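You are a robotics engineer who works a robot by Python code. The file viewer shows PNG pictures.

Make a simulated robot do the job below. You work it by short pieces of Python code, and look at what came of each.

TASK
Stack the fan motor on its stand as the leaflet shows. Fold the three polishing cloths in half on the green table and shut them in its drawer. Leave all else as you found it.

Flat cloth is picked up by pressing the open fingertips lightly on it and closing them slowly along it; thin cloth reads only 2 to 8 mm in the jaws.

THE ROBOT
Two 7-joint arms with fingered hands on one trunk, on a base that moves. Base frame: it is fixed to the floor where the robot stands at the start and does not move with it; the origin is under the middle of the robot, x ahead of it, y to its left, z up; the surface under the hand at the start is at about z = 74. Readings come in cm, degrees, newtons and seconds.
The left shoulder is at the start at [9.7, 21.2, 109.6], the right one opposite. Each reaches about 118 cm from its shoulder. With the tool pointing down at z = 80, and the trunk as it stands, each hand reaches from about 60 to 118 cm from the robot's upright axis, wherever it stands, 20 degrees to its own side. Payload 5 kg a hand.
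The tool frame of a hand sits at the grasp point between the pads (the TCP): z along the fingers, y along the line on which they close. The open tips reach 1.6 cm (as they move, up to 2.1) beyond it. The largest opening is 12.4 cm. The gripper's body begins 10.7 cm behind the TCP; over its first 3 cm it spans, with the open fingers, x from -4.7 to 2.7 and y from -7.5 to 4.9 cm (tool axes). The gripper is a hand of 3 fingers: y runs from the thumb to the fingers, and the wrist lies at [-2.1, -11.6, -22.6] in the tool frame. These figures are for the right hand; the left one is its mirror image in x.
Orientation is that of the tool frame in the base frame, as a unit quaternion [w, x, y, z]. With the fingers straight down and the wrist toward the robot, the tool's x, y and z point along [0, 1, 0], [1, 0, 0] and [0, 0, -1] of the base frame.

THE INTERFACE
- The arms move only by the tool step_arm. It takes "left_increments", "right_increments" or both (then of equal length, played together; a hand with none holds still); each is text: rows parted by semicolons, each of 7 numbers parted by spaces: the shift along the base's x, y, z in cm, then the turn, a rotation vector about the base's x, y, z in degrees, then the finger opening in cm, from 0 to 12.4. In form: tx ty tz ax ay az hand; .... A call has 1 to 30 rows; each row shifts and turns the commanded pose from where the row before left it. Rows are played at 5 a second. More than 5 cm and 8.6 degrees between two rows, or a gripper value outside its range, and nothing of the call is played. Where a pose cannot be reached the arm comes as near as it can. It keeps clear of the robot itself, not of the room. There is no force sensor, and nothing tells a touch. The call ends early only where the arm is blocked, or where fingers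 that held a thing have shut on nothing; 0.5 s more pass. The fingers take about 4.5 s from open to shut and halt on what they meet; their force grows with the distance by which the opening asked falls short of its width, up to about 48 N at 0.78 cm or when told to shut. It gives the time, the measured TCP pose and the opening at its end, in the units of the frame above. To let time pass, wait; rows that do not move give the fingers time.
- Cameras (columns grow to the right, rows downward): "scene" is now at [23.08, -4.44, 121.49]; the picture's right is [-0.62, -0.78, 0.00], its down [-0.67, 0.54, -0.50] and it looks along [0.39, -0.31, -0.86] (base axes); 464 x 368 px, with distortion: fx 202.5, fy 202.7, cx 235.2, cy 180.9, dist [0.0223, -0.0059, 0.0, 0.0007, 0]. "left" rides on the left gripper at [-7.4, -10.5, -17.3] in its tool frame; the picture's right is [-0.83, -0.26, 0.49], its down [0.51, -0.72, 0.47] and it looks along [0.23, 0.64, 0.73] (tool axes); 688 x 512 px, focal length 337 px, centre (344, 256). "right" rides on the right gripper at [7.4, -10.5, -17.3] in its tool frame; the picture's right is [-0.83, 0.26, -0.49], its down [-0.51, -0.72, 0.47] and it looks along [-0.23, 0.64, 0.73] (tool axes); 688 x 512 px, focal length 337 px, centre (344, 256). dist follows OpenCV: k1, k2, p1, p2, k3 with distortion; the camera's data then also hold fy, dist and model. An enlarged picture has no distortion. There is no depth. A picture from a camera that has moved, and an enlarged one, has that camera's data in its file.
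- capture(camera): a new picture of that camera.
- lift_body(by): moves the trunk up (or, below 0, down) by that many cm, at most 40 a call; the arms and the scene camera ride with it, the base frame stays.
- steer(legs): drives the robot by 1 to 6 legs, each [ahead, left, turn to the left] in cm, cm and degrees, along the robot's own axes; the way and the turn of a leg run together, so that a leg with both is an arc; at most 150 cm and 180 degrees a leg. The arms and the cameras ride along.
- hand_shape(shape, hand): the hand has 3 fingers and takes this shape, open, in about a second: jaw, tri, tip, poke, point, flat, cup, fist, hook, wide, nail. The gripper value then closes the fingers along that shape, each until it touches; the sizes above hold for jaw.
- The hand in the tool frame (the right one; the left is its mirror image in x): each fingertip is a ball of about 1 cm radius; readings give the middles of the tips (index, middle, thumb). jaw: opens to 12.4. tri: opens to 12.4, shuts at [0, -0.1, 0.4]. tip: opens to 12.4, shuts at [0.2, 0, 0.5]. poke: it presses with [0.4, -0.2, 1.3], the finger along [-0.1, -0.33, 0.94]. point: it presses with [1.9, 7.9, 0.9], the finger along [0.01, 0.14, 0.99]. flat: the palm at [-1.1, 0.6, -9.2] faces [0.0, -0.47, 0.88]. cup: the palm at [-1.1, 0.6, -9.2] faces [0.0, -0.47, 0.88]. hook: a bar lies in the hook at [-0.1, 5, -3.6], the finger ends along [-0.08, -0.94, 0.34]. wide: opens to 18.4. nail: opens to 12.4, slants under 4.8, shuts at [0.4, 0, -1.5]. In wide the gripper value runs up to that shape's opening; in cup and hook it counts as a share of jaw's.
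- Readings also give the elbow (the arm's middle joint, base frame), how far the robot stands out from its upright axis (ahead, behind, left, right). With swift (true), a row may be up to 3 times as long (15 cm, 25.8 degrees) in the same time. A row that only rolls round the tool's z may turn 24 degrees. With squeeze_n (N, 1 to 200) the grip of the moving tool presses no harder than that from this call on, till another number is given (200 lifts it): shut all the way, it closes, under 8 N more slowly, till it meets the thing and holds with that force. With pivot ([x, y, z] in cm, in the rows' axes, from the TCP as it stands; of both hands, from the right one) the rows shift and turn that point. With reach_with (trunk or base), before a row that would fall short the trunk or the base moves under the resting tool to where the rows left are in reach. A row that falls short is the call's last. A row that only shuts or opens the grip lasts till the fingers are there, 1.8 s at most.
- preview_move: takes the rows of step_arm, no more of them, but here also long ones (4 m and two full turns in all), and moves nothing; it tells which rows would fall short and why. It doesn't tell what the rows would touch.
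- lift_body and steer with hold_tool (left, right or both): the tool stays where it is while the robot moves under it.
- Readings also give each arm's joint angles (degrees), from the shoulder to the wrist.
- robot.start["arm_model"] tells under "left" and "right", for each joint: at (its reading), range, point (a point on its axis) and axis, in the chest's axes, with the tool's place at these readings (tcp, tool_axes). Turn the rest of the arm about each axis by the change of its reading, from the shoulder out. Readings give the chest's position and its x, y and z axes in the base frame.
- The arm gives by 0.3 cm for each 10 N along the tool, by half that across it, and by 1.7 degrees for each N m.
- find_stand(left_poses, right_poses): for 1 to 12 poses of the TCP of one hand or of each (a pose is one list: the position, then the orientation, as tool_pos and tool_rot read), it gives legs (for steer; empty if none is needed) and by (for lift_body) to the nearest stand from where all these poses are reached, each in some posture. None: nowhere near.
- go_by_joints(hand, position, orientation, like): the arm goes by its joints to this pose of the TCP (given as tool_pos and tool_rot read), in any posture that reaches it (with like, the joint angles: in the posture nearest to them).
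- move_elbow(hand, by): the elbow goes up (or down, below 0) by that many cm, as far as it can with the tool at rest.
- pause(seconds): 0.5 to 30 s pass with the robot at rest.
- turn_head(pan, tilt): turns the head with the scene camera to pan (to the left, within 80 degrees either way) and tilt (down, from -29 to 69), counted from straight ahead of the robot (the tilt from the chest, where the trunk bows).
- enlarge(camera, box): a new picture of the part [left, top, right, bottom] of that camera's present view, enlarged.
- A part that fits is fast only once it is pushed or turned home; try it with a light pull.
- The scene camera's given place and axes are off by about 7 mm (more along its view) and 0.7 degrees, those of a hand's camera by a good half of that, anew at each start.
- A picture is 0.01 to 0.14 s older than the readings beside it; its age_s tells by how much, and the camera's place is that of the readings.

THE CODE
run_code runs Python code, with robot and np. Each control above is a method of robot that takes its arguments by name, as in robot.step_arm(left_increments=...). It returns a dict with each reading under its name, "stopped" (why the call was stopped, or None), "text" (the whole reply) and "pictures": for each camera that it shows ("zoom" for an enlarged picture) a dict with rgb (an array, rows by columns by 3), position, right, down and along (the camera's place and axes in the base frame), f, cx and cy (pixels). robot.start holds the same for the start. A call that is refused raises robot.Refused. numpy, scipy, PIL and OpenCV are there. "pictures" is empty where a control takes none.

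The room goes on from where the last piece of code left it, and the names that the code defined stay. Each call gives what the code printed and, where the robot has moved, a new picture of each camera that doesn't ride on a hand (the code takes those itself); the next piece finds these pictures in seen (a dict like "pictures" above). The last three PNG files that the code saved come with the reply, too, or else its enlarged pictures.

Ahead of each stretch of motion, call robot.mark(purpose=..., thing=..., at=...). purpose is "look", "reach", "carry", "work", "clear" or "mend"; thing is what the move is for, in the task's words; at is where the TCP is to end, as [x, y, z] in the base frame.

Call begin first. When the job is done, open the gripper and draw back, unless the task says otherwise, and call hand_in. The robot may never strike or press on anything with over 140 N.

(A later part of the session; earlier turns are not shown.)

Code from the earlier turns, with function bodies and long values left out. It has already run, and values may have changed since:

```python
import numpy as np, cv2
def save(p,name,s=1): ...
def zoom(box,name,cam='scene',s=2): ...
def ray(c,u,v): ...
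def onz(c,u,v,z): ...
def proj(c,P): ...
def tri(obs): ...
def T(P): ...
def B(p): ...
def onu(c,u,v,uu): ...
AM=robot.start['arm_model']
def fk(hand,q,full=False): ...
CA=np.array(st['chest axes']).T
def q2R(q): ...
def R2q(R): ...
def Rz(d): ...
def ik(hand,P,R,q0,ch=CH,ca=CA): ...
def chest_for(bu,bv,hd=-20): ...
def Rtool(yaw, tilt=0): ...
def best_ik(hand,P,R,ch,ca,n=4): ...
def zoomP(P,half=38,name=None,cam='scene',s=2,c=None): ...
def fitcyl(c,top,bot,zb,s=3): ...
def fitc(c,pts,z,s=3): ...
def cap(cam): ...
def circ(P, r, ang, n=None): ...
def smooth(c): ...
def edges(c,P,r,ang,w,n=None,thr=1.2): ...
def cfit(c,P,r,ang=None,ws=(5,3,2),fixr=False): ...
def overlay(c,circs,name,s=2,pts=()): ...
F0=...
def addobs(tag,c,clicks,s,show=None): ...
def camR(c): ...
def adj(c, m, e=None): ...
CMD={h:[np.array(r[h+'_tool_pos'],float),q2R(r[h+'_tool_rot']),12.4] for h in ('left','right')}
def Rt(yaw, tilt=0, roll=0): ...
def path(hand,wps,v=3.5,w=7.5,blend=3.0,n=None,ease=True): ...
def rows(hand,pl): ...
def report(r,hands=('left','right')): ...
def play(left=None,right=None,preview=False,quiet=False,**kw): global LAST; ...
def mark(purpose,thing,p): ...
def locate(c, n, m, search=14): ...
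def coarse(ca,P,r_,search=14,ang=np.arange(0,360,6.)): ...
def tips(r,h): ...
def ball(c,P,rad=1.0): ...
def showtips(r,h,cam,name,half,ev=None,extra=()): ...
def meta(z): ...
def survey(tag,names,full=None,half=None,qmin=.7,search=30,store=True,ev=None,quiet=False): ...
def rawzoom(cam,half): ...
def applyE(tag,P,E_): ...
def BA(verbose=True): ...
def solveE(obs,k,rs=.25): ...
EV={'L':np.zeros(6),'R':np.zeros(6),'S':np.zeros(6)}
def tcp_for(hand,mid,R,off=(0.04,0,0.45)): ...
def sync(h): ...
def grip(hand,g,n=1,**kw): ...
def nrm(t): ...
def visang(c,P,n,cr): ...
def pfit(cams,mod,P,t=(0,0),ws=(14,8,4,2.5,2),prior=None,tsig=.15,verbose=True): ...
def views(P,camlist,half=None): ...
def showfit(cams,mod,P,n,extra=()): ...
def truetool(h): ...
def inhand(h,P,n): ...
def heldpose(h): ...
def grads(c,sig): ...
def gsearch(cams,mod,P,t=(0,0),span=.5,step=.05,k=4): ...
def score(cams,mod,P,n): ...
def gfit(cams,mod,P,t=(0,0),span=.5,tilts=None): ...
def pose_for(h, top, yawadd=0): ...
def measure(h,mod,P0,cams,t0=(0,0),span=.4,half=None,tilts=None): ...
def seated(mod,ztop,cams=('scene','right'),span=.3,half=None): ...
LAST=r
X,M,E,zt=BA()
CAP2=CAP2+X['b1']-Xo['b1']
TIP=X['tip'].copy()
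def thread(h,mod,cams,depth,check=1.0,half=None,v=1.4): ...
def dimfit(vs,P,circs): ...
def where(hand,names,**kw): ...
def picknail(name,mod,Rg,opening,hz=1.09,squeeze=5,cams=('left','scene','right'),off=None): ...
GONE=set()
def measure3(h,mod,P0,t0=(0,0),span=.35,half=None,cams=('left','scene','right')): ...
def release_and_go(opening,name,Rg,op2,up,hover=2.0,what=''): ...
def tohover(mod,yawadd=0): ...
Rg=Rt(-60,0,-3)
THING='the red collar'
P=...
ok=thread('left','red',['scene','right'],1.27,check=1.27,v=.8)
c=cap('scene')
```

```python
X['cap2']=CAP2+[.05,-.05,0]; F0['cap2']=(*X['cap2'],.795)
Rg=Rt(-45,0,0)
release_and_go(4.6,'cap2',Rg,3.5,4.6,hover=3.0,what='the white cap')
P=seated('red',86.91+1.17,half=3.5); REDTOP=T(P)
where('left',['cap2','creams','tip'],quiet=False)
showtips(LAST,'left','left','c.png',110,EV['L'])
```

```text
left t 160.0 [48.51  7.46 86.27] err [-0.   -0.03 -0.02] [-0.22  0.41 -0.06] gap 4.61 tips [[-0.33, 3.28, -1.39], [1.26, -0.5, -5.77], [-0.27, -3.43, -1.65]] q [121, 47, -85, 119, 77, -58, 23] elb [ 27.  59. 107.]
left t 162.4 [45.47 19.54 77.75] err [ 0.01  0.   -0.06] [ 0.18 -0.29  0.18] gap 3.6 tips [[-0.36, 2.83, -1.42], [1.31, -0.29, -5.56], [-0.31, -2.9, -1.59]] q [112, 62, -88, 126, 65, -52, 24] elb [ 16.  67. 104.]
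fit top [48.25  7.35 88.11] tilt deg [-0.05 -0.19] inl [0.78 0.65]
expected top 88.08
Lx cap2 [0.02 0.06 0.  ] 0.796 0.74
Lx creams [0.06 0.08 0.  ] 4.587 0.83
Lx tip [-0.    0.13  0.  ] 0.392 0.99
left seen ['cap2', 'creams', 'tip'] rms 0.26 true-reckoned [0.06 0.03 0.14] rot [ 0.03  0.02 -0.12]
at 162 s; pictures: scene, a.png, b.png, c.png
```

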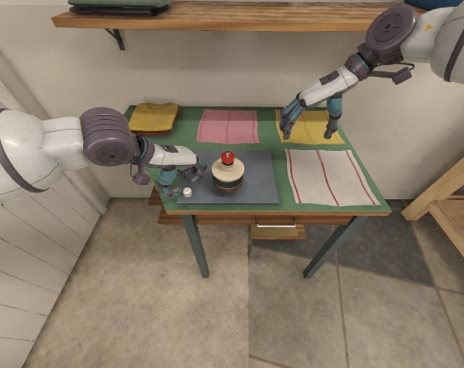

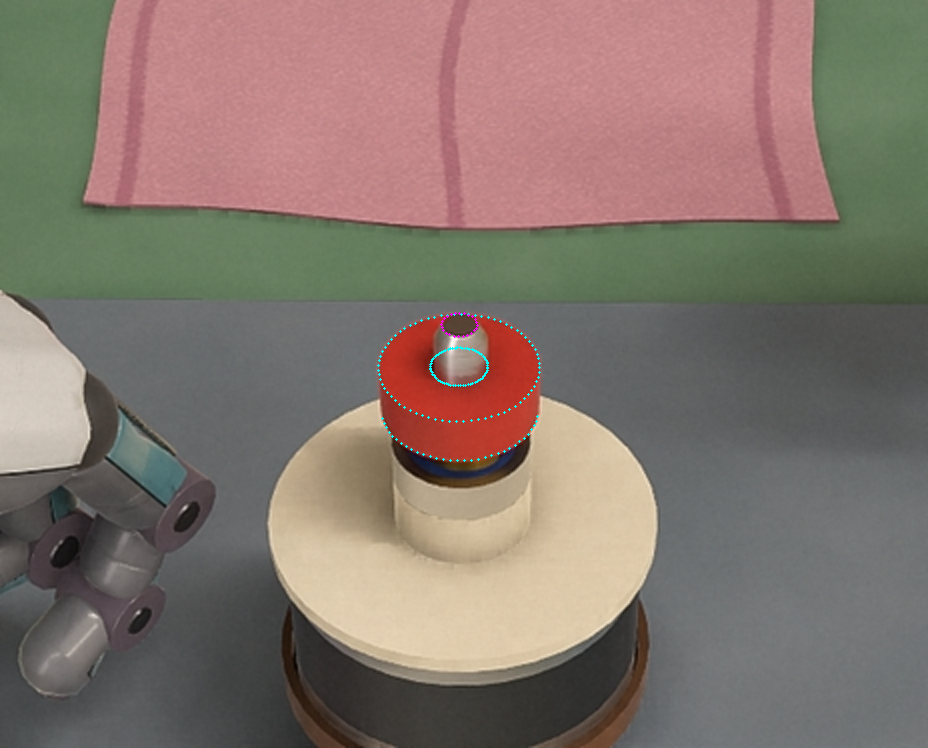

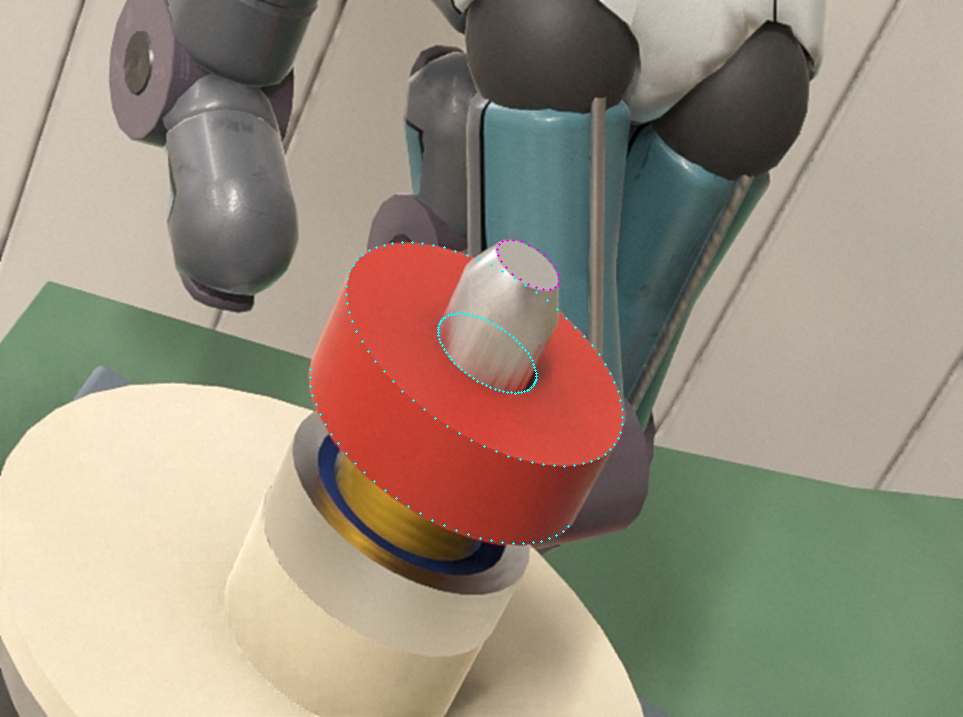

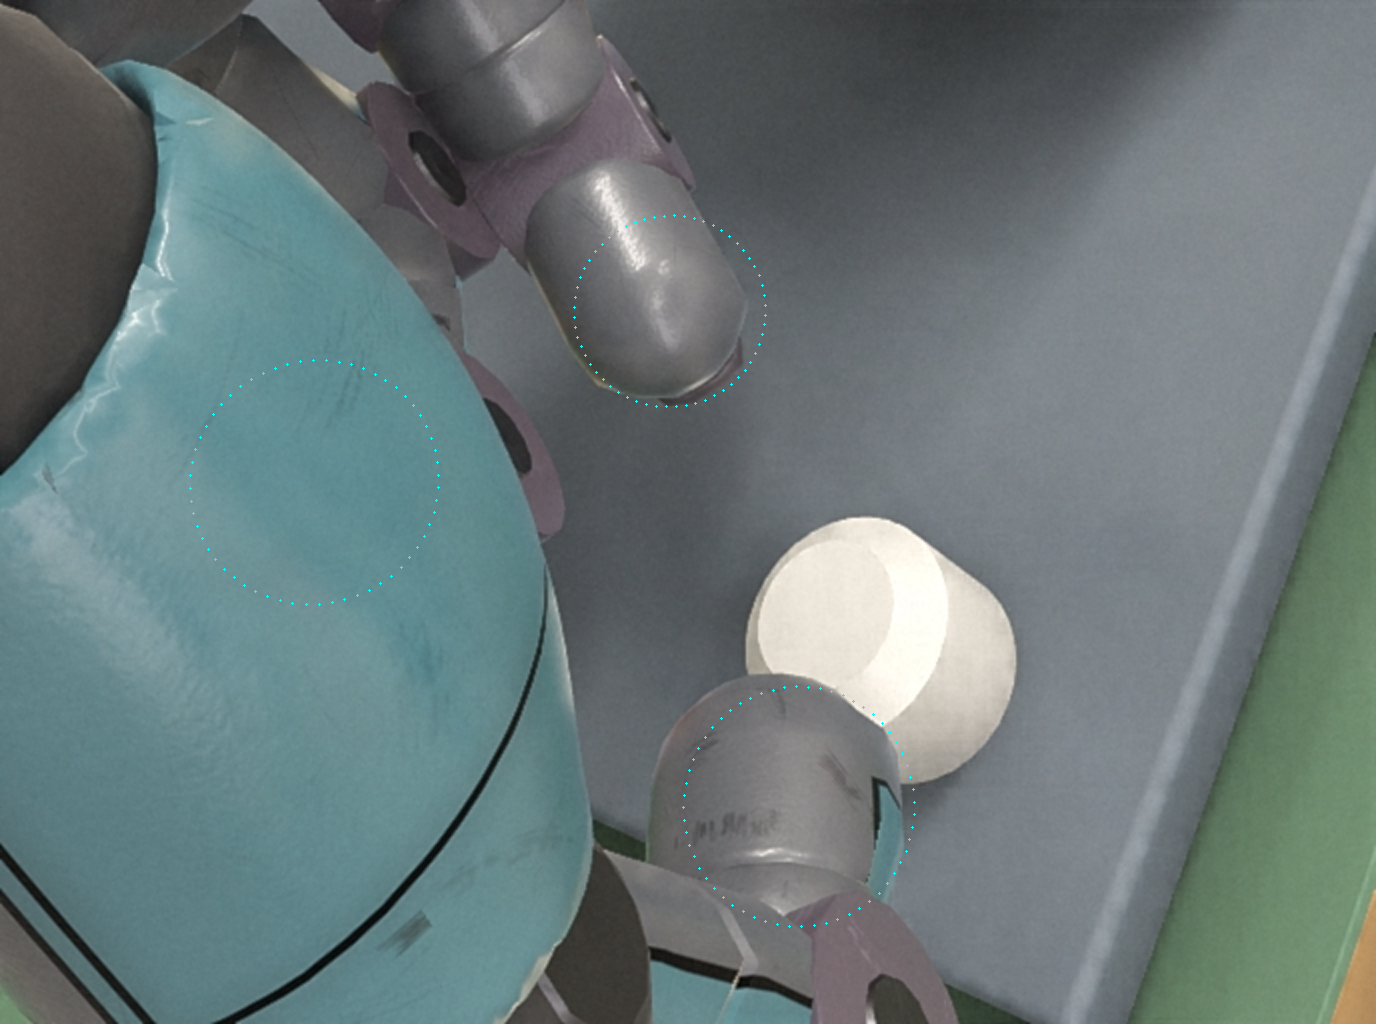

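```python
THING='the white cap'
P,n=picknail('cap2','cap',Rg,3.5,hz=1.3,squeeze=8,cams=('left','scene'))
if abs(T(P)[2]-(X['cap2'][2]+3.1))<.6:
    GONE.add('cap2'); P,n=tohover('cap',yawadd=-5)
```

```text
left t 163.9 [45.45 19.62 75.07] err [0.05 0.03 0.05] [0.13 0.22 0.18] gap 3.6 tips [[-0.36, 2.83, -1.42], [1.31, -0.29, -5.56], [-0.31, -2.9, -1.59]] q [110, 62, -88, 125, 63, -50, 24] elb [ 16.  67. 103.]
left t 165.6 [45.43 19.61 75.07] err [0.03 0.03 0.05] [0.13 0.22 0.18] gap 1.84 tips [[-0.54, 1.67, -1.52], [1.27, -0.43, -6.47], [-0.34, -2.18, -1.7]] q [110, 62, -88, 125, 62, -50, 24] elb [ 16.  67. 103.]
left t 167.1 [45.4  19.62 78.27] err [-0.    0.04  0.05] [0.13 0.22 0.18] gap 1.8 tips [[-0.54, 1.67, -1.52], [1.23, -0.25, -7.09], [-0.17, -2.17, -1.74]] q [113, 62, -88, 126, 66, -52, 24] elb [ 16.  67. 104.]
fit top [45.1  19.5  80.61] tilt deg [ 1.41 -0.43] inl [0.74 0.86]
in hand (array([-0.36, -0.16, -2.2 ]), array([ 0.01,  0.02, -1.  ]))
left t 169.6 [48.6   7.28 89.6 ] err [ 0.05 -0.06 -0.02] [-0.38 -0.22 -0.15] gap 1.8 tips [[-0.54, 1.67, -1.52], [1.23, -0.25, -7.09], [-0.17, -2.17, -1.74]] q [122, 47, -83, 121, 73, -60, 28] elb [ 26.  59. 108.]
[48.27  7.29 91.9 ] [-0.    0.01  1.  ]
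fit top [48.24  7.25 91.91] tilt deg [-0.36  0.04] inl [0.85 0.76]
in hand (array([-0.41, -0.14, -2.2 ]), array([ 0.01,  0.02, -1.  ]))
bottom [48.25  7.24 89.93]
at 170 s; pictures: scene, a.png, b.png, c.png
```

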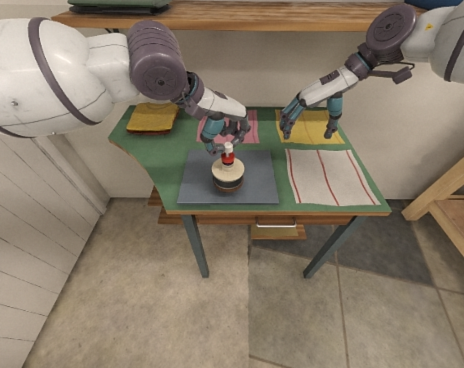

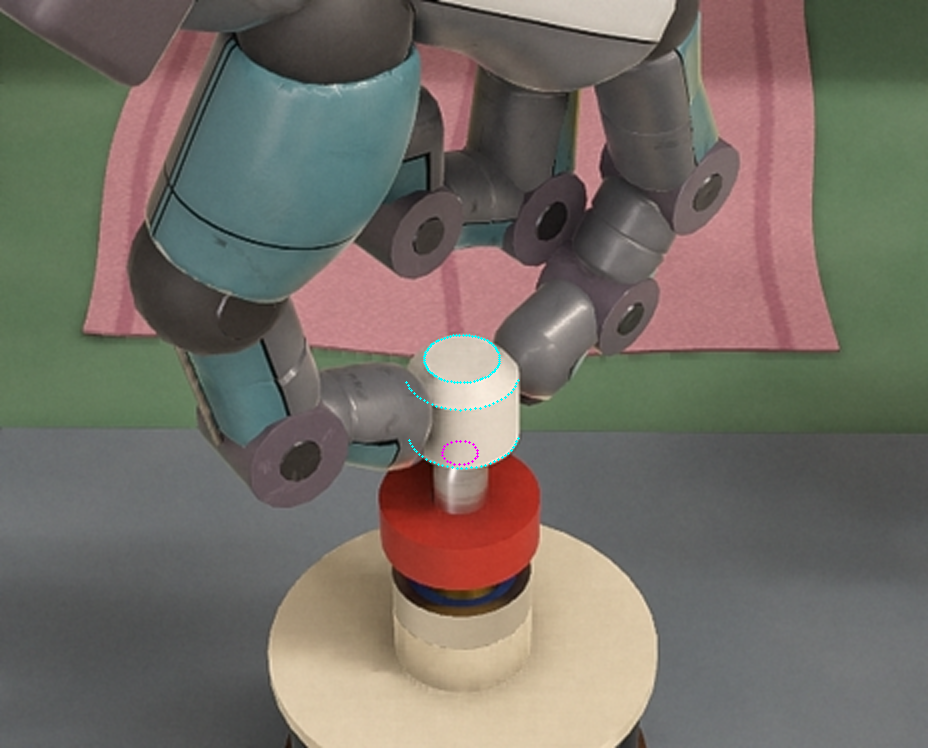

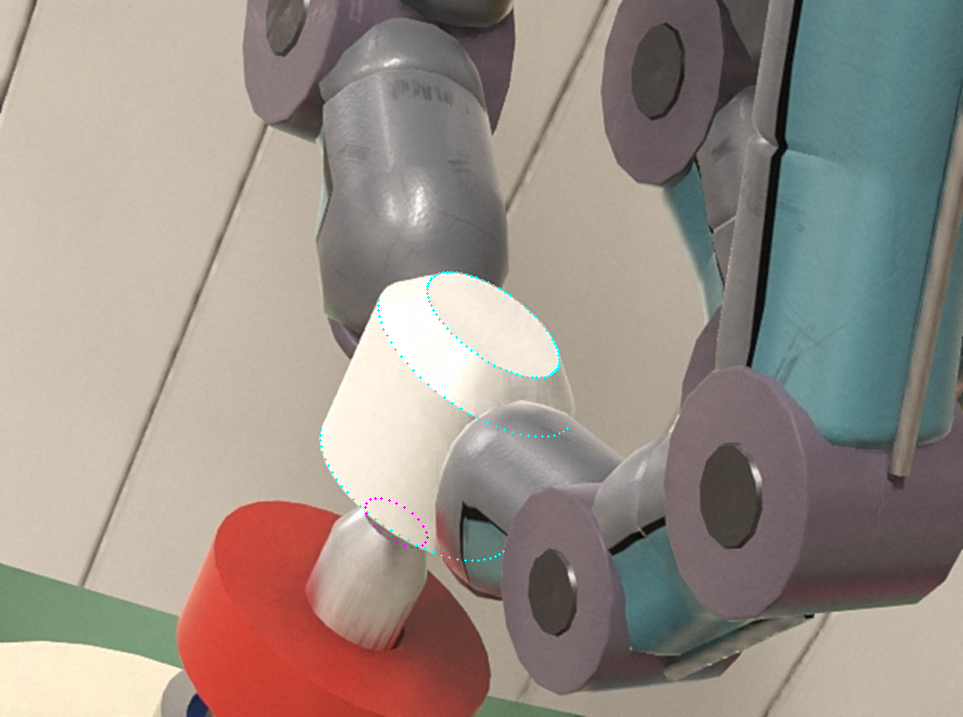

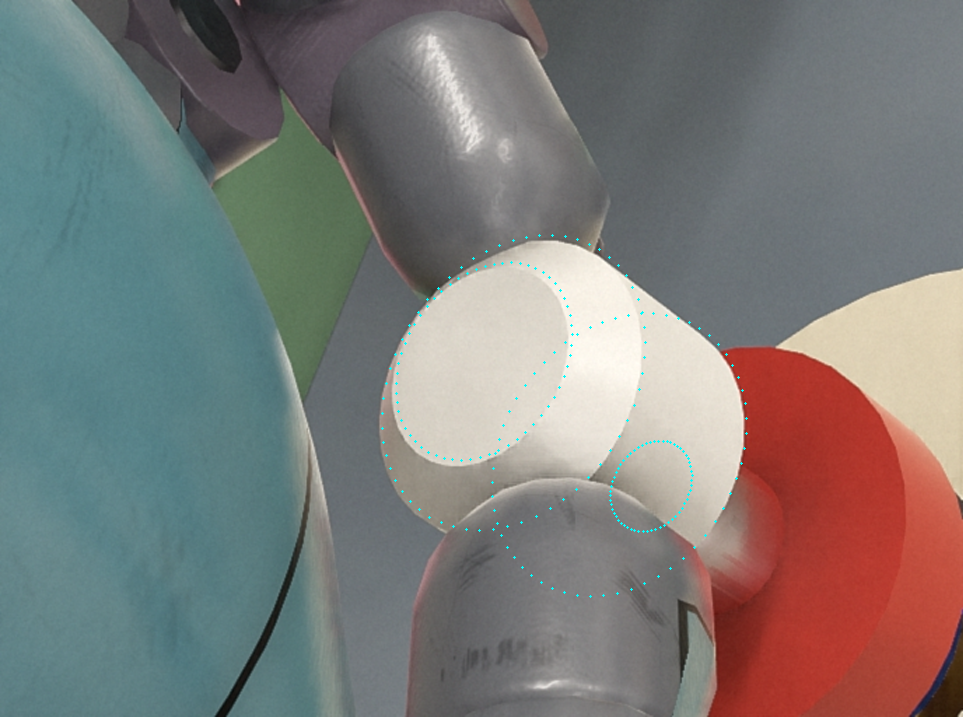

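```python
p_,R_=pose_for('left',TIP+[0,0,1.98+.25]); p2,_=pose_for('left',[TIP[0],TIP[1],REDTOP[2]+1.98])
mark('carry',THING,p2)
r=play([(B(p_),R_,0)]+[(B(p_+(p2-p_)*i/4),R_,0) for i in range(1,5)])
P0,n0=heldpose('left'); print(T(P0),T(n0))
P,n=measure('left','cap',P0,['scene','right'],T(n0)[:2],span=.3); print('bottom',T(P-1.98*n))
```

```text
left t 170.8 [48.57  7.41 87.83] err [ 0.04 -0.02  0.03] [-0.39 -0.17 -0.15] gap 1.8 tips [[-0.54, 1.67, -1.52], [1.23, -0.25, -7.09], [-0.32, -2.16, -1.65]] q [122, 47, -84, 121, 72, -59, 28] elb [ 26.  59. 107.]
[48.22  7.37 90.14] [0. 0. 1.]
fit top [48.15  7.34 90.14] tilt deg [-0.53  0.75] inl [0.81 0.72]
in hand (array([-0.48, -0.17, -2.21]), array([ 0.01,  0.01, -1.  ]))
bottom [48.17  7.32 88.16]
at 171 s; pictures: scene, a.png, b.png
```

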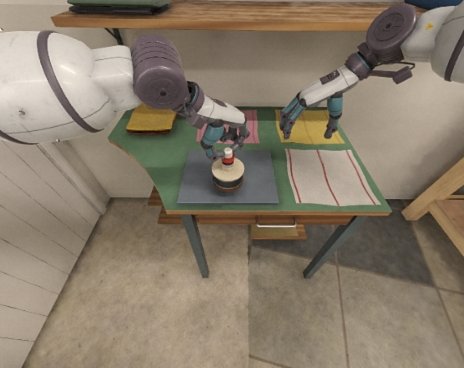

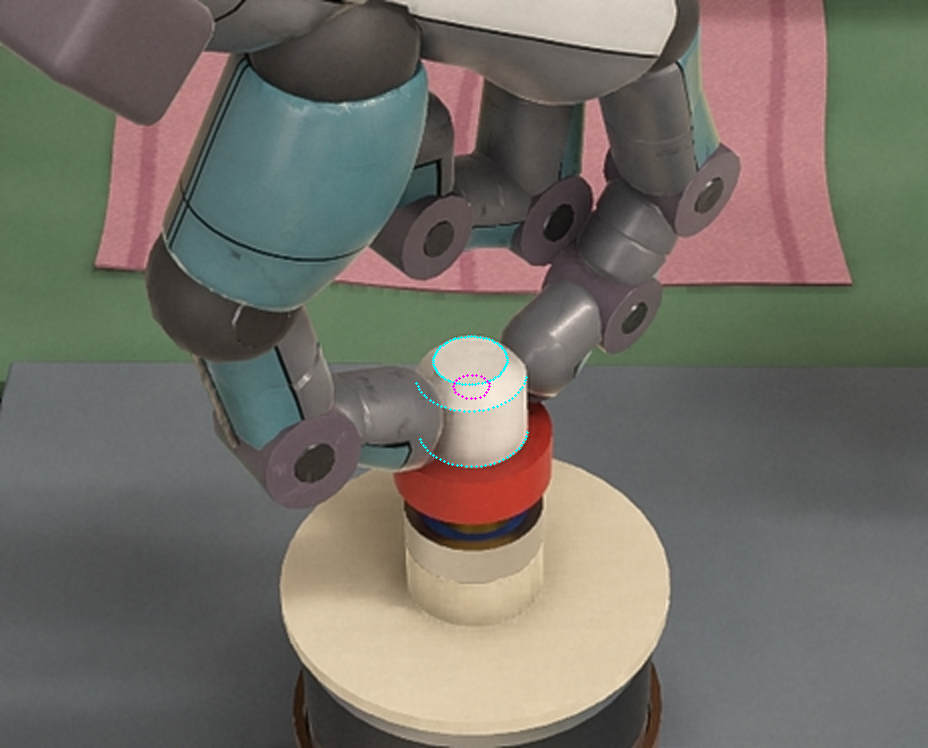

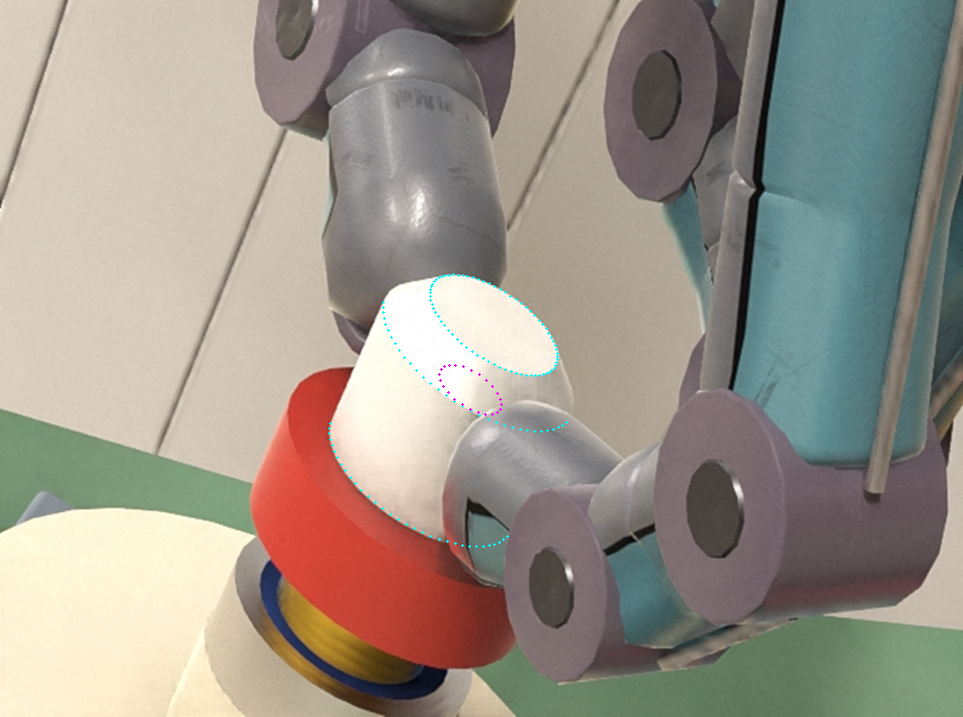

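```python
mark('work','the white cap (press it home)',p2-[0,0,.4])
pc=CMD['left'][0].copy()
r=play([(pc+B([.04,0,-.2]),R_,0),(pc+B([.04,0,-.42]),R_,0),(pc+B([.04,0,-.42]),R_,0)],squeeze_n=15)
P,n=measure('left','cap',P,['scene','right'],T(n)[:2],span=.2); print('bottom',T(P-1.98*n))
```

```text
left t 171.8 [48.53  7.41 87.71] err [-0.04 -0.02  0.33] [-0.24 -0.22 -0.15] gap 1.8 tips [[-0.58, 1.62, -1.46], [1.23, -0.25, -7.09], [-0.3, -2.09, -1.72]] q [122, 47, -84, 121, 72, -59, 28] elb [ 26.  59. 107.]
fit top [48.17  7.3  90.13] tilt deg [ 0.49 -0.61] inl [0.85 0.78]
in hand (array([-0.47, -0.1 , -2.32]), array([ 0.01,  0.03, -1.  ]))
bottom [48.15  7.32 88.15]
at 172 s; pictures: scene, a.png, b.png
```

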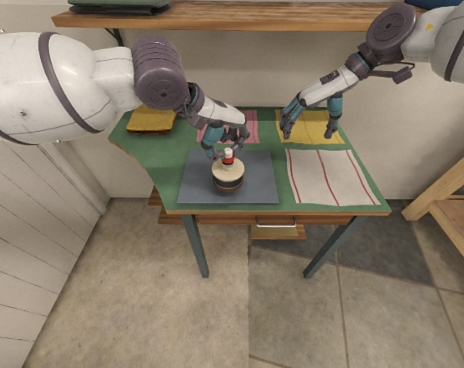

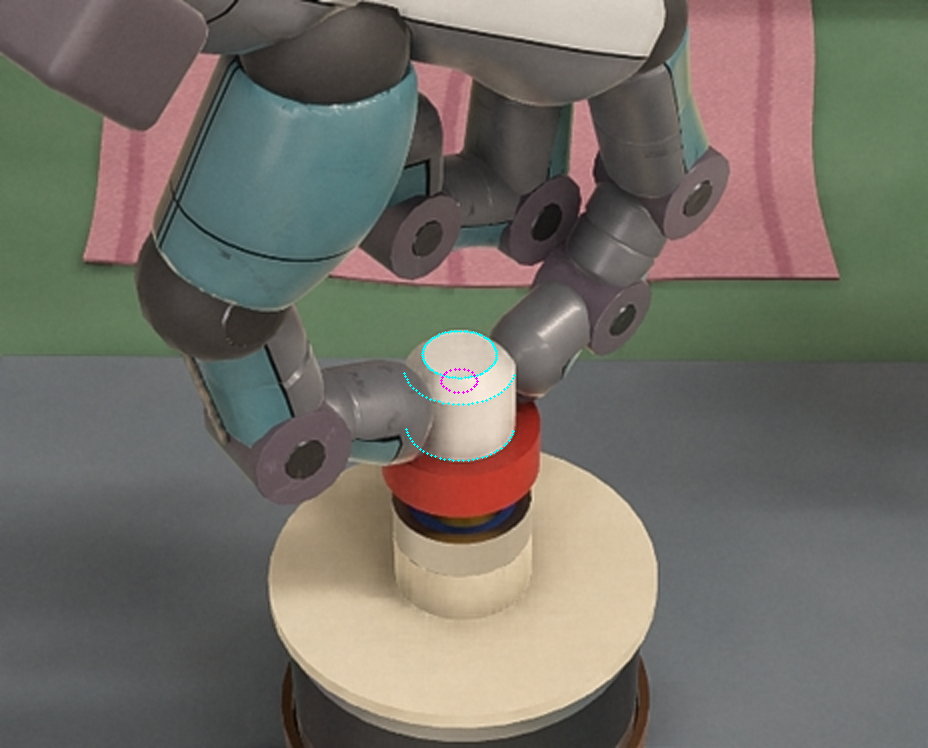

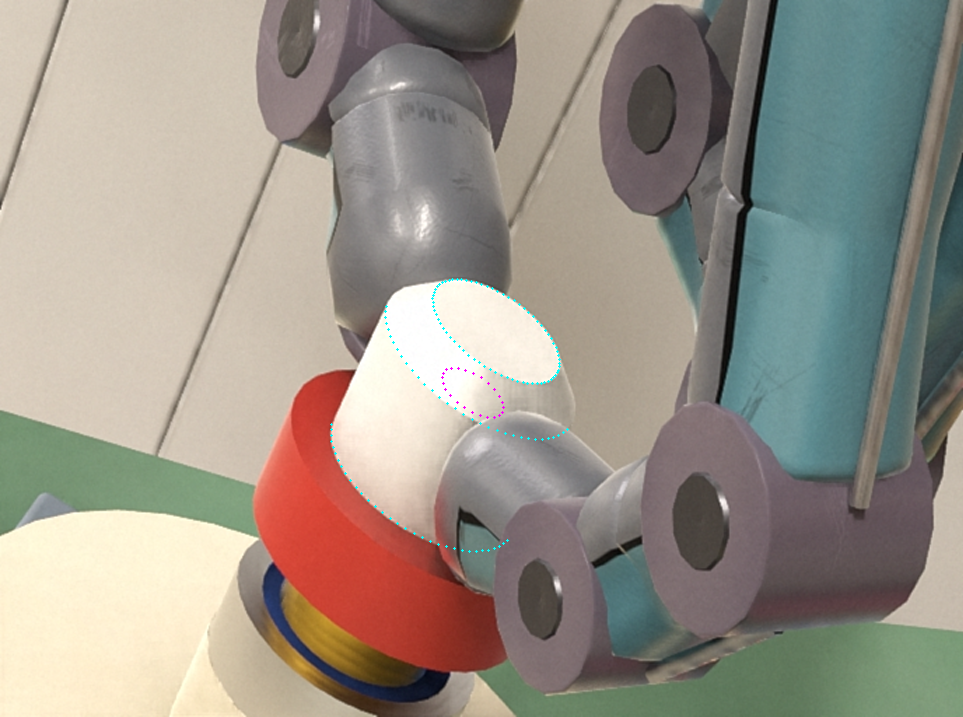

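```python
print(T(CMD['left'][0]), CMD['left'][2], T(pc))
print(T(CMD['right'][0]), CMD['right'][2])
print(LAST.keys())
```

```text
[48.57  7.42 87.38] 0 [48.53  7.42 87.8 ]
[ 57.  -15.   89.5] 9.6
dict_keys(['stopped', 'text', 't', 'left_tool_pos', 'left_tool_rot', 'left_finger_gap', 'left_shape', 'left_fingertips', 'left_joint angles', 'left_elbow', 'right_tool_pos', 'right_tool_rot', 'right_finger_gap', 'right_shape', 'right_fingertips', 'right_joint angles', 'right_elbow', "left joints allow a turn about the tool's z of", 'trunk travel left (down, up)', 'robot x, y, heading', 'stands out', 'chest position', 'chest axes', 'head pan, tilt', 'pictures'])
at 172 s; pictures: none, as the robot has not moved
```

```python
p0=T(pc)
mark('clear','fan motor cap',p0+[0,0,7])
pl=[(pc,R_,0),(pc,R_,2.6),(pc,R_,3.8)]
r=play(left=pl)
pl=path('left',[(p0+[0,0,7],None,5)],v=2.5)
r=play(left=pl)
P=seated('cap',90.1,cams=('scene',))
c=cap('scene'); save(c,'c.png',2)
```

```text
left t 173.6 [48.51  7.42 87.82] err [-0.02 -0.01  0.02] [ 0.02 -0.2  -0.15] gap 3.92 tips [[-0.43, 2.88, -1.49], [1.28, -0.56, -5.73], [-0.32, -3.01, -1.68]] q [122, 47, -84, 121, 72, -60, 28] elb [ 26.  59. 107.]
left t 174.8 [48.5   7.45 94.8 ] err [-0.03  0.02 -0.  ] [-0.08 -0.26 -0.15] gap 4.97 tips [[-0.29, 3.43, -1.32], [1.28, -0.56, -5.73], [-0.15, -3.57, -1.52]] q [127, 47, -82, 121, 79, -63, 27] elb [ 27.  59. 111.]
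fit top [47.77  7.31 90.49] tilt deg [0.02 0.08] inl [0.88]
expected top 90.1
at 175 s; pictures: scene, a.png, c.png
```

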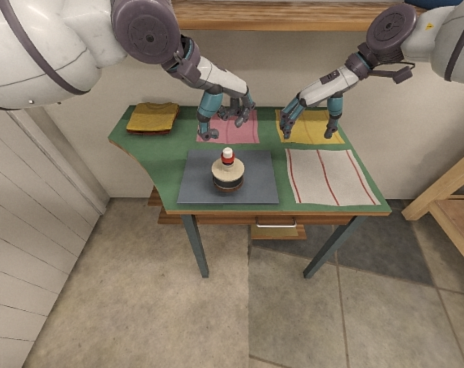

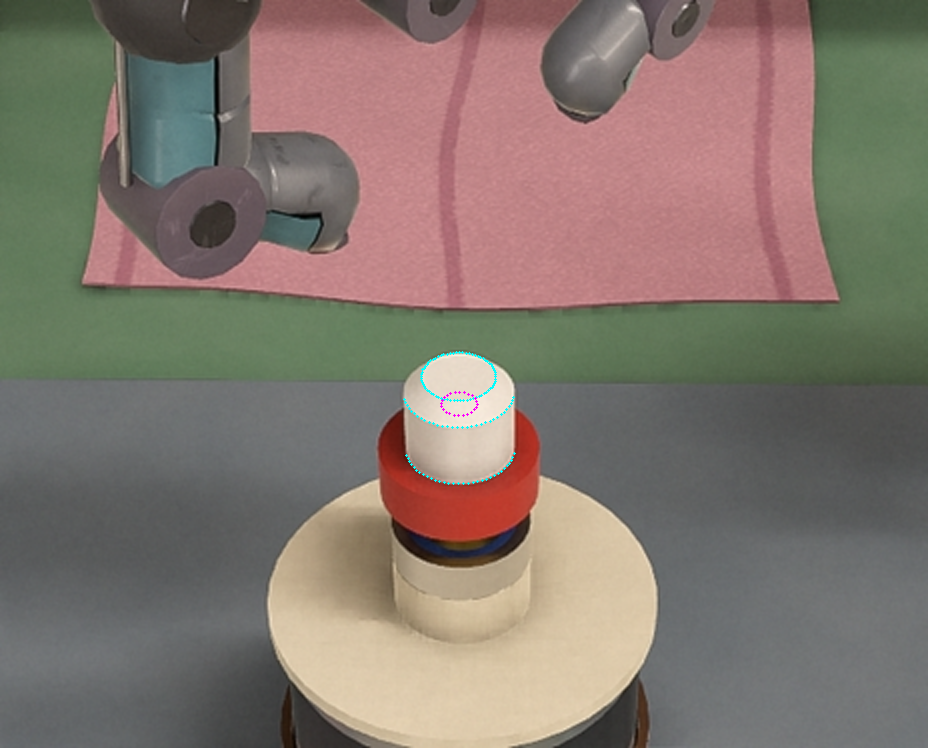

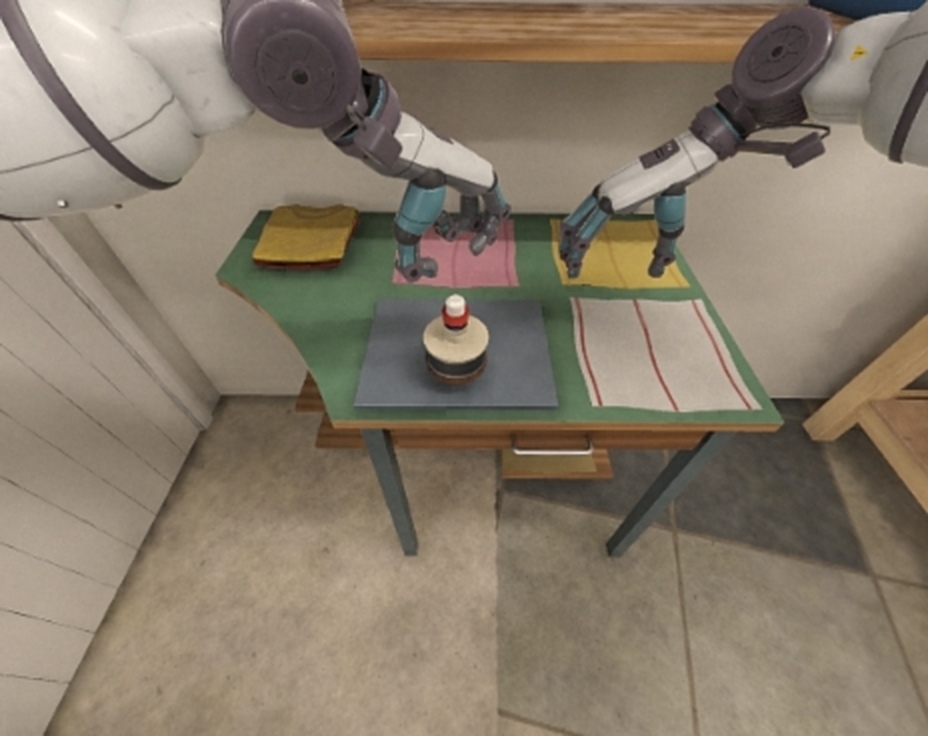

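```python
zw=zoom([275,135,395,230],'a.png',s=2)
zh=zoom([235,195,335,255],'b.png',s=2)
cr=cap('right'); save(cr,'c.png',1.5)
print(zw['rgb'].shape, zh['rgb'].shape)
print(EV, LAST['stands out'], LAST['trunk travel left (down, up)'], T(LAST['chest position']))
```

```text
(374, 464, 3) (374, 464, 3)
{'L': array([0.12, 0.05, 0.11, 0.  , 0.  , 0.  ]), 'R': array([-0.06,  0.03, -0.12, -0.04,  0.21,  0.01]), 'S': array([0., 0., 0., 0., 0., 0.])} [82.0, 30.0, 62.0, 66.0] [-28.5, 27.9] [ -9.76   5.   110.66]
at 175 s; pictures: a.png, b.png, c.png
```

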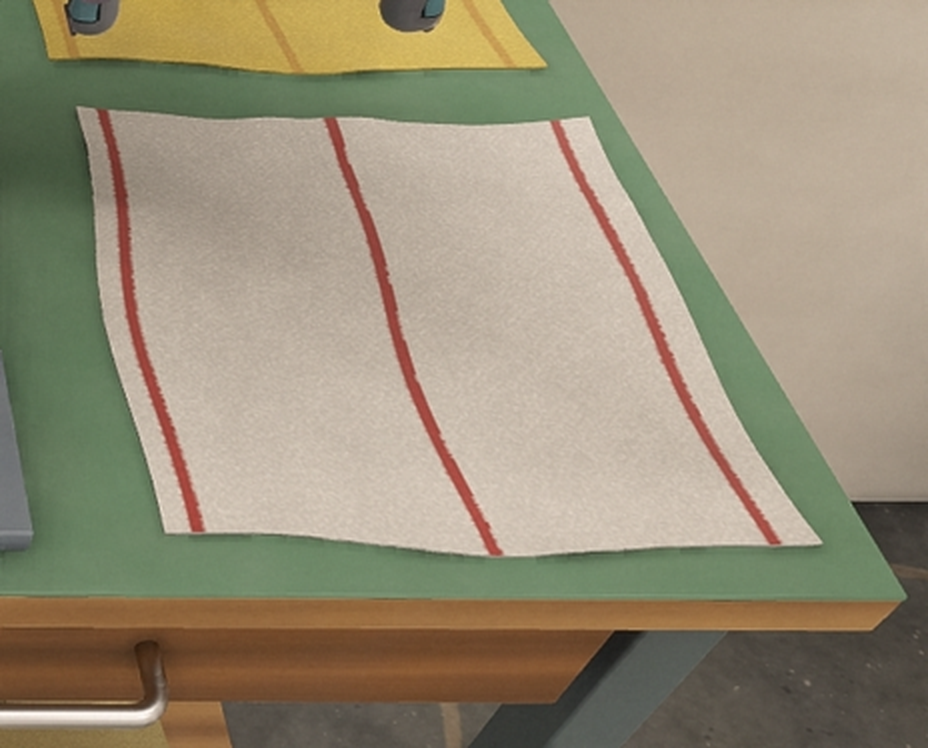

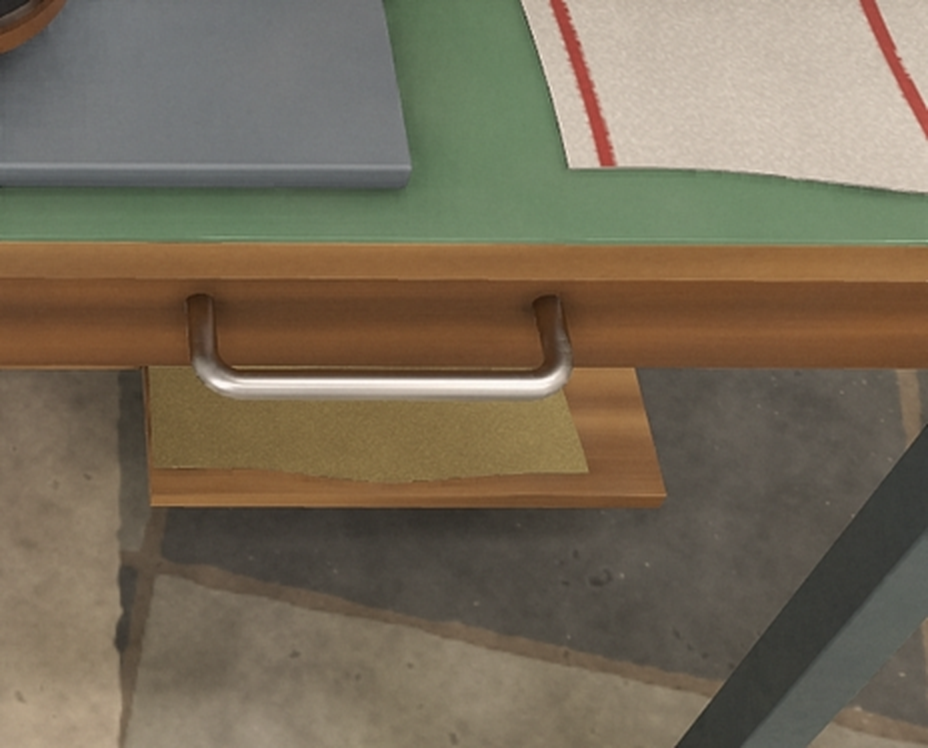

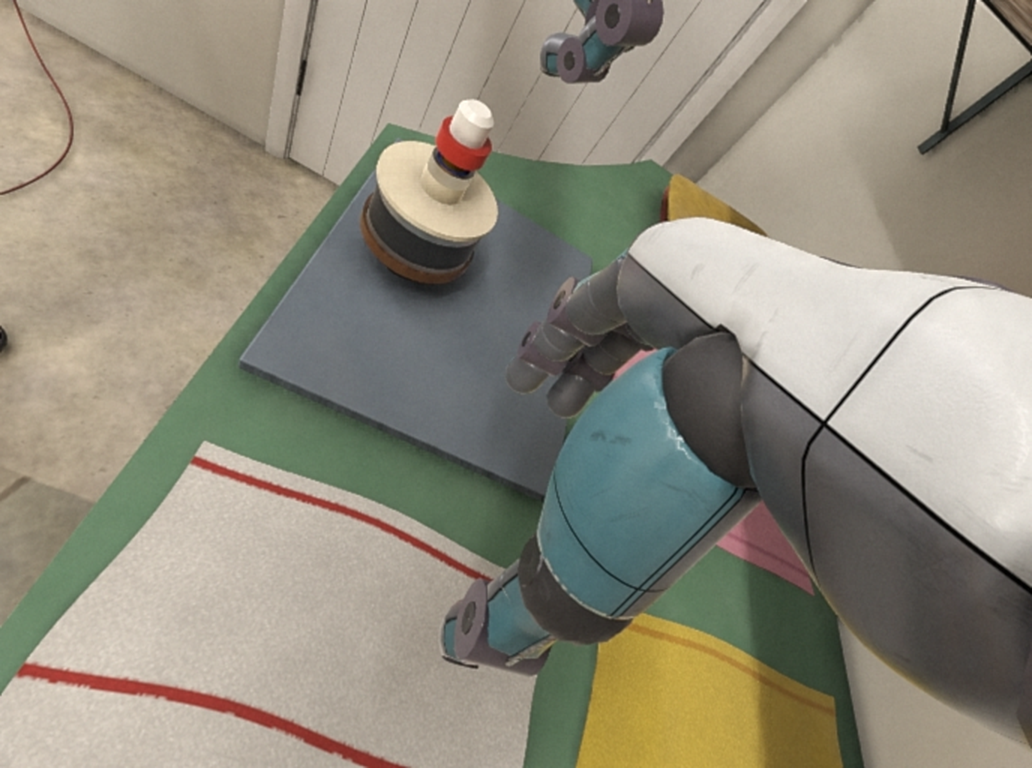

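```python
z1=zoom([0,280,200,460],'a.png',cam='right',s=1.6)
z2=zoom([290,180,385,215],'b.png',s=2.4)
z3=zoom([370,380,590,512],'c.png',cam='right',s=1.6)
zwa=adj(zw,M['S'])
for n_,(x,y) in dict(FL=(78,106),FR=(591,117),NR=(822,544),NL=(165,532),NM=(495,555),FM=(332,118),yNL=(49,58),yNR=(547,68),tabNR=(905,597),tabN=(100,597)).items():
    print(n_,T(onz(zwa,x/2,y/2,74.6)))
```

```text
FL [ 67.93 -13.5   74.6 ]
FR [ 67.57 -38.16  74.6 ]
NR [ 42.62 -37.61  74.6 ]
NL [ 42.84 -12.84  74.6 ]
NM [ 41.95 -25.03  74.6 ]
FM [ 67.26 -25.59  74.6 ]
yNL [ 71.64 -12.63  74.6 ]
yNR [ 71.32 -37.36  74.6 ]
tabNR [ 40.28 -39.58  74.6 ]
tabN [39.9  -9.89 74.6 ]
at 175 s; pictures: a.png, b.png, c.png
```

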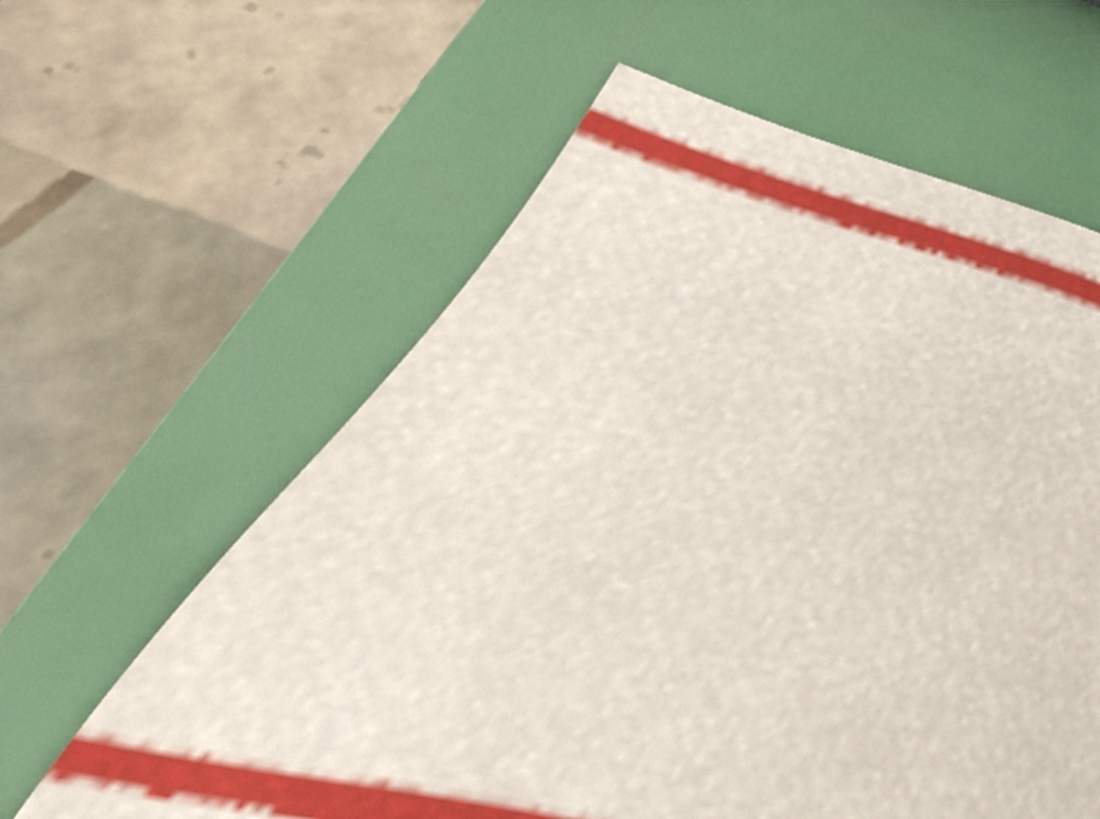

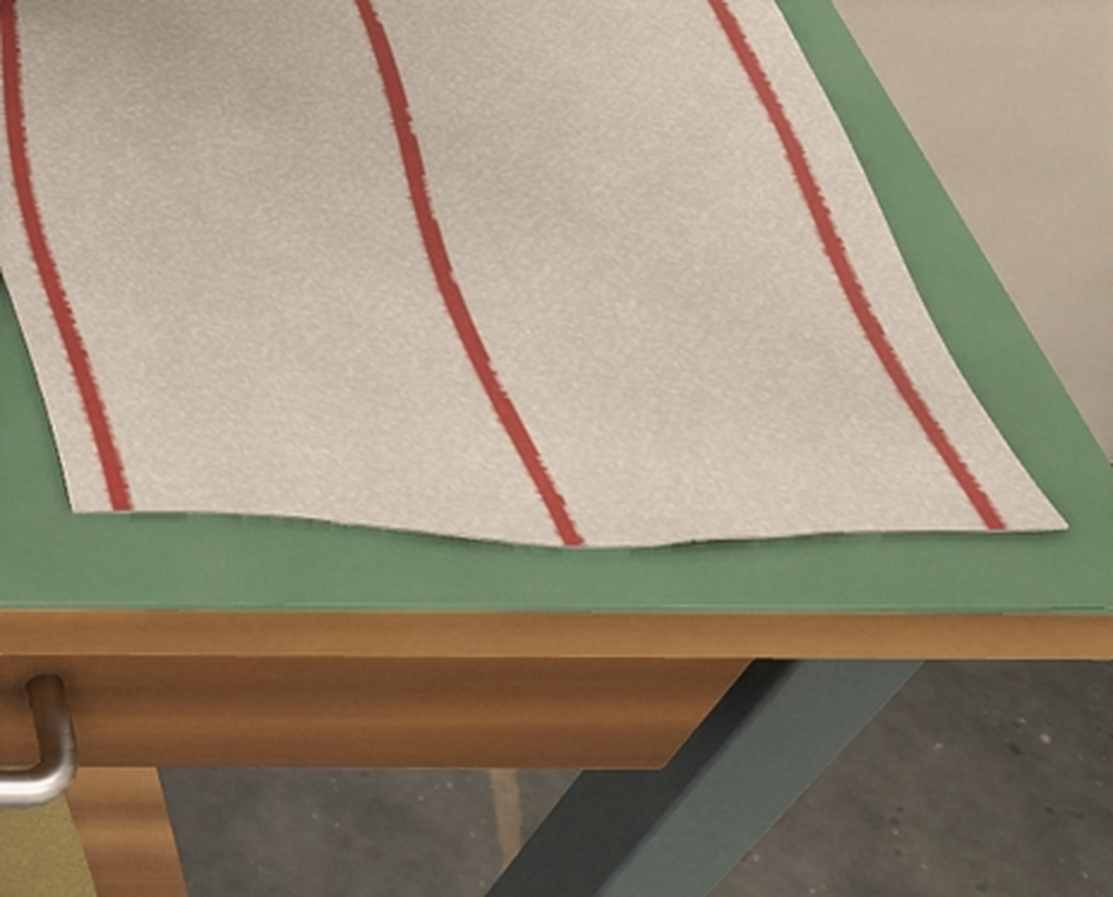

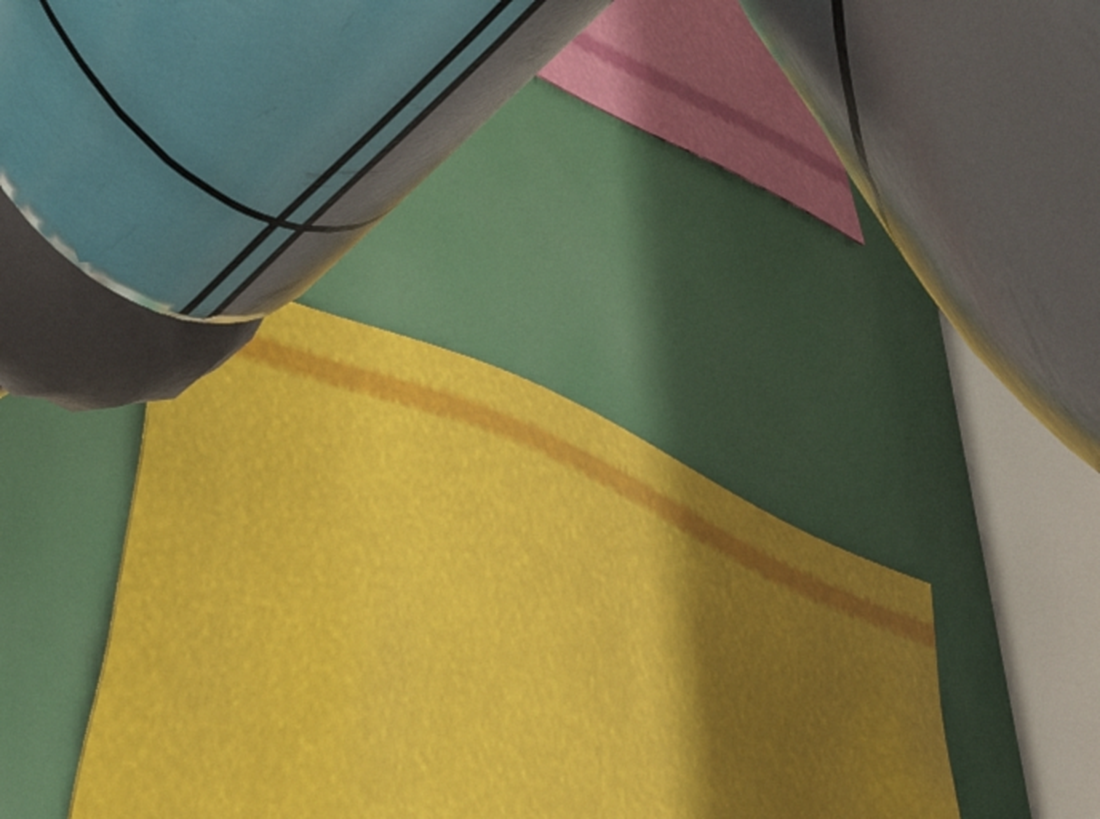

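```python
z1a=adj(z1,M['R'],EV['R']); z2a=adj(z2,M['S'])
for n_,(a_,b_) in dict(NL=((619,64),(73,512)),s1=((585,122),(121,510)),mid=((63,757),(574,545))).items():
    P_,e_=tri([(z1a,a_[0]/1.6,a_[1]/1.6),(z2a,b_[0]/2.4,b_[1]/2.4)]); print(n_,T(P_),e_)
for h in ('left','right'):
    print(h, AM[h]['range'])
def chest_now(r=None):
    r=r or LAST
    return np.array(r['chest position'],float), np.array(r['chest axes'],float).T
ch_,ca_=chest_now(); print(ch_,ca_,CA)
c=adj(cap('scene'),M['S'])
circs=[];pts=[]
for h in ('left','right'):
    P_,R2,J=fk(h,np.array(LAST[h+'_joint angles']),True)
    Jw=ch_+J@ca_.T; print(h,T(Jw).round(1), T(ch_+ca_@P_))
    sx=1 if h=='right' else -1
    Pt=np.array(LAST[h+'_tool_pos']);Rr=q2R(LAST[h+'_tool_rot'])
    W=Pt+Rr@[-2.1*sx,-11.6,-22.6]; Cc=Pt+Rr@[7.4*sx,-10.5,-17.3]; E=np.array(LAST[h+'_elbow'])
    print('wrist',T(W),'elbow',T(E),np.linalg.norm(W-E))
    for Pq,rr in [(W,4),(Cc,1.5)]+[(W+(E-W)/np.linalg.norm(E-W)*d,5) for d in (8,14,20)]:
        n_=Pq-c['position']; n_/=np.linalg.norm(n_); circs.append((Pq,rr,n_)); pts.append(Pq)
overlay(c,circs,'a.png',s=2.5,pts=pts)
save(cap('left'),'b.png',1.5)
```

```text
NL [ 43.03 -12.96  74.29] [0.01, 0.01]
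s1 [ 43.12 -14.21  74.25] [0.01, 0.01]
mid [ 42.19 -25.27  74.29] [0.0, 0.0]
left [[-66.0, 170.0], [-23.0, 147.0], [-147.0, 147.0], [2.0, 144.0], [-164.0, 164.0], [-115.0, 115.0], [-172.0, 172.0]]
right [[-66.0, 170.0], [-23.0, 147.0], [-147.0, 147.0], [2.0, 144.0], [-164.0, 164.0], [-115.0, 115.0], [-172.0, 172.0]]
[ -7.46   8.04 110.66] [[ 0.77  0.33  0.55]
 [-0.27  0.94 -0.19]
 [-0.58  0.    0.81]] [[ 0.81 -0.    0.58]
 [ 0.    1.    0.  ]
 [-0.58  0.    0.81]]
left [[ -8.3  17.8 109.5]
 [ -8.4  26.2 109.5]
 [  1.4  36.7 109.7]
 [ 26.7  58.9 110.9]
 [ 34.   46.5 113.1]
 [ 42.3  17.9 117.1]
 [ 44.5  15.3 112.8]] [48.51  7.5  94.72]
wrist [ 42.23  17.86 117.21] elbow [ 26.79  58.91 110.89] 44.320147561744236
right [[ -8.   -7.8 109.5]
 [ -7.9 -16.1 109.5]
 [  0.3 -27.4 112.7]
 [ 22.5 -51.8 119.7]
 [ 35.5 -45.6 117.8]
 [ 58.3 -26.7 112.2]
 [ 58.5 -23.5 107.7]] [ 57.01 -15.11  89.56]
wrist [ 58.23 -26.75 112.18] elbow [ 22.49 -51.82 119.69] 44.2979077414254
at 175 s; pictures: a.png, b.png
```

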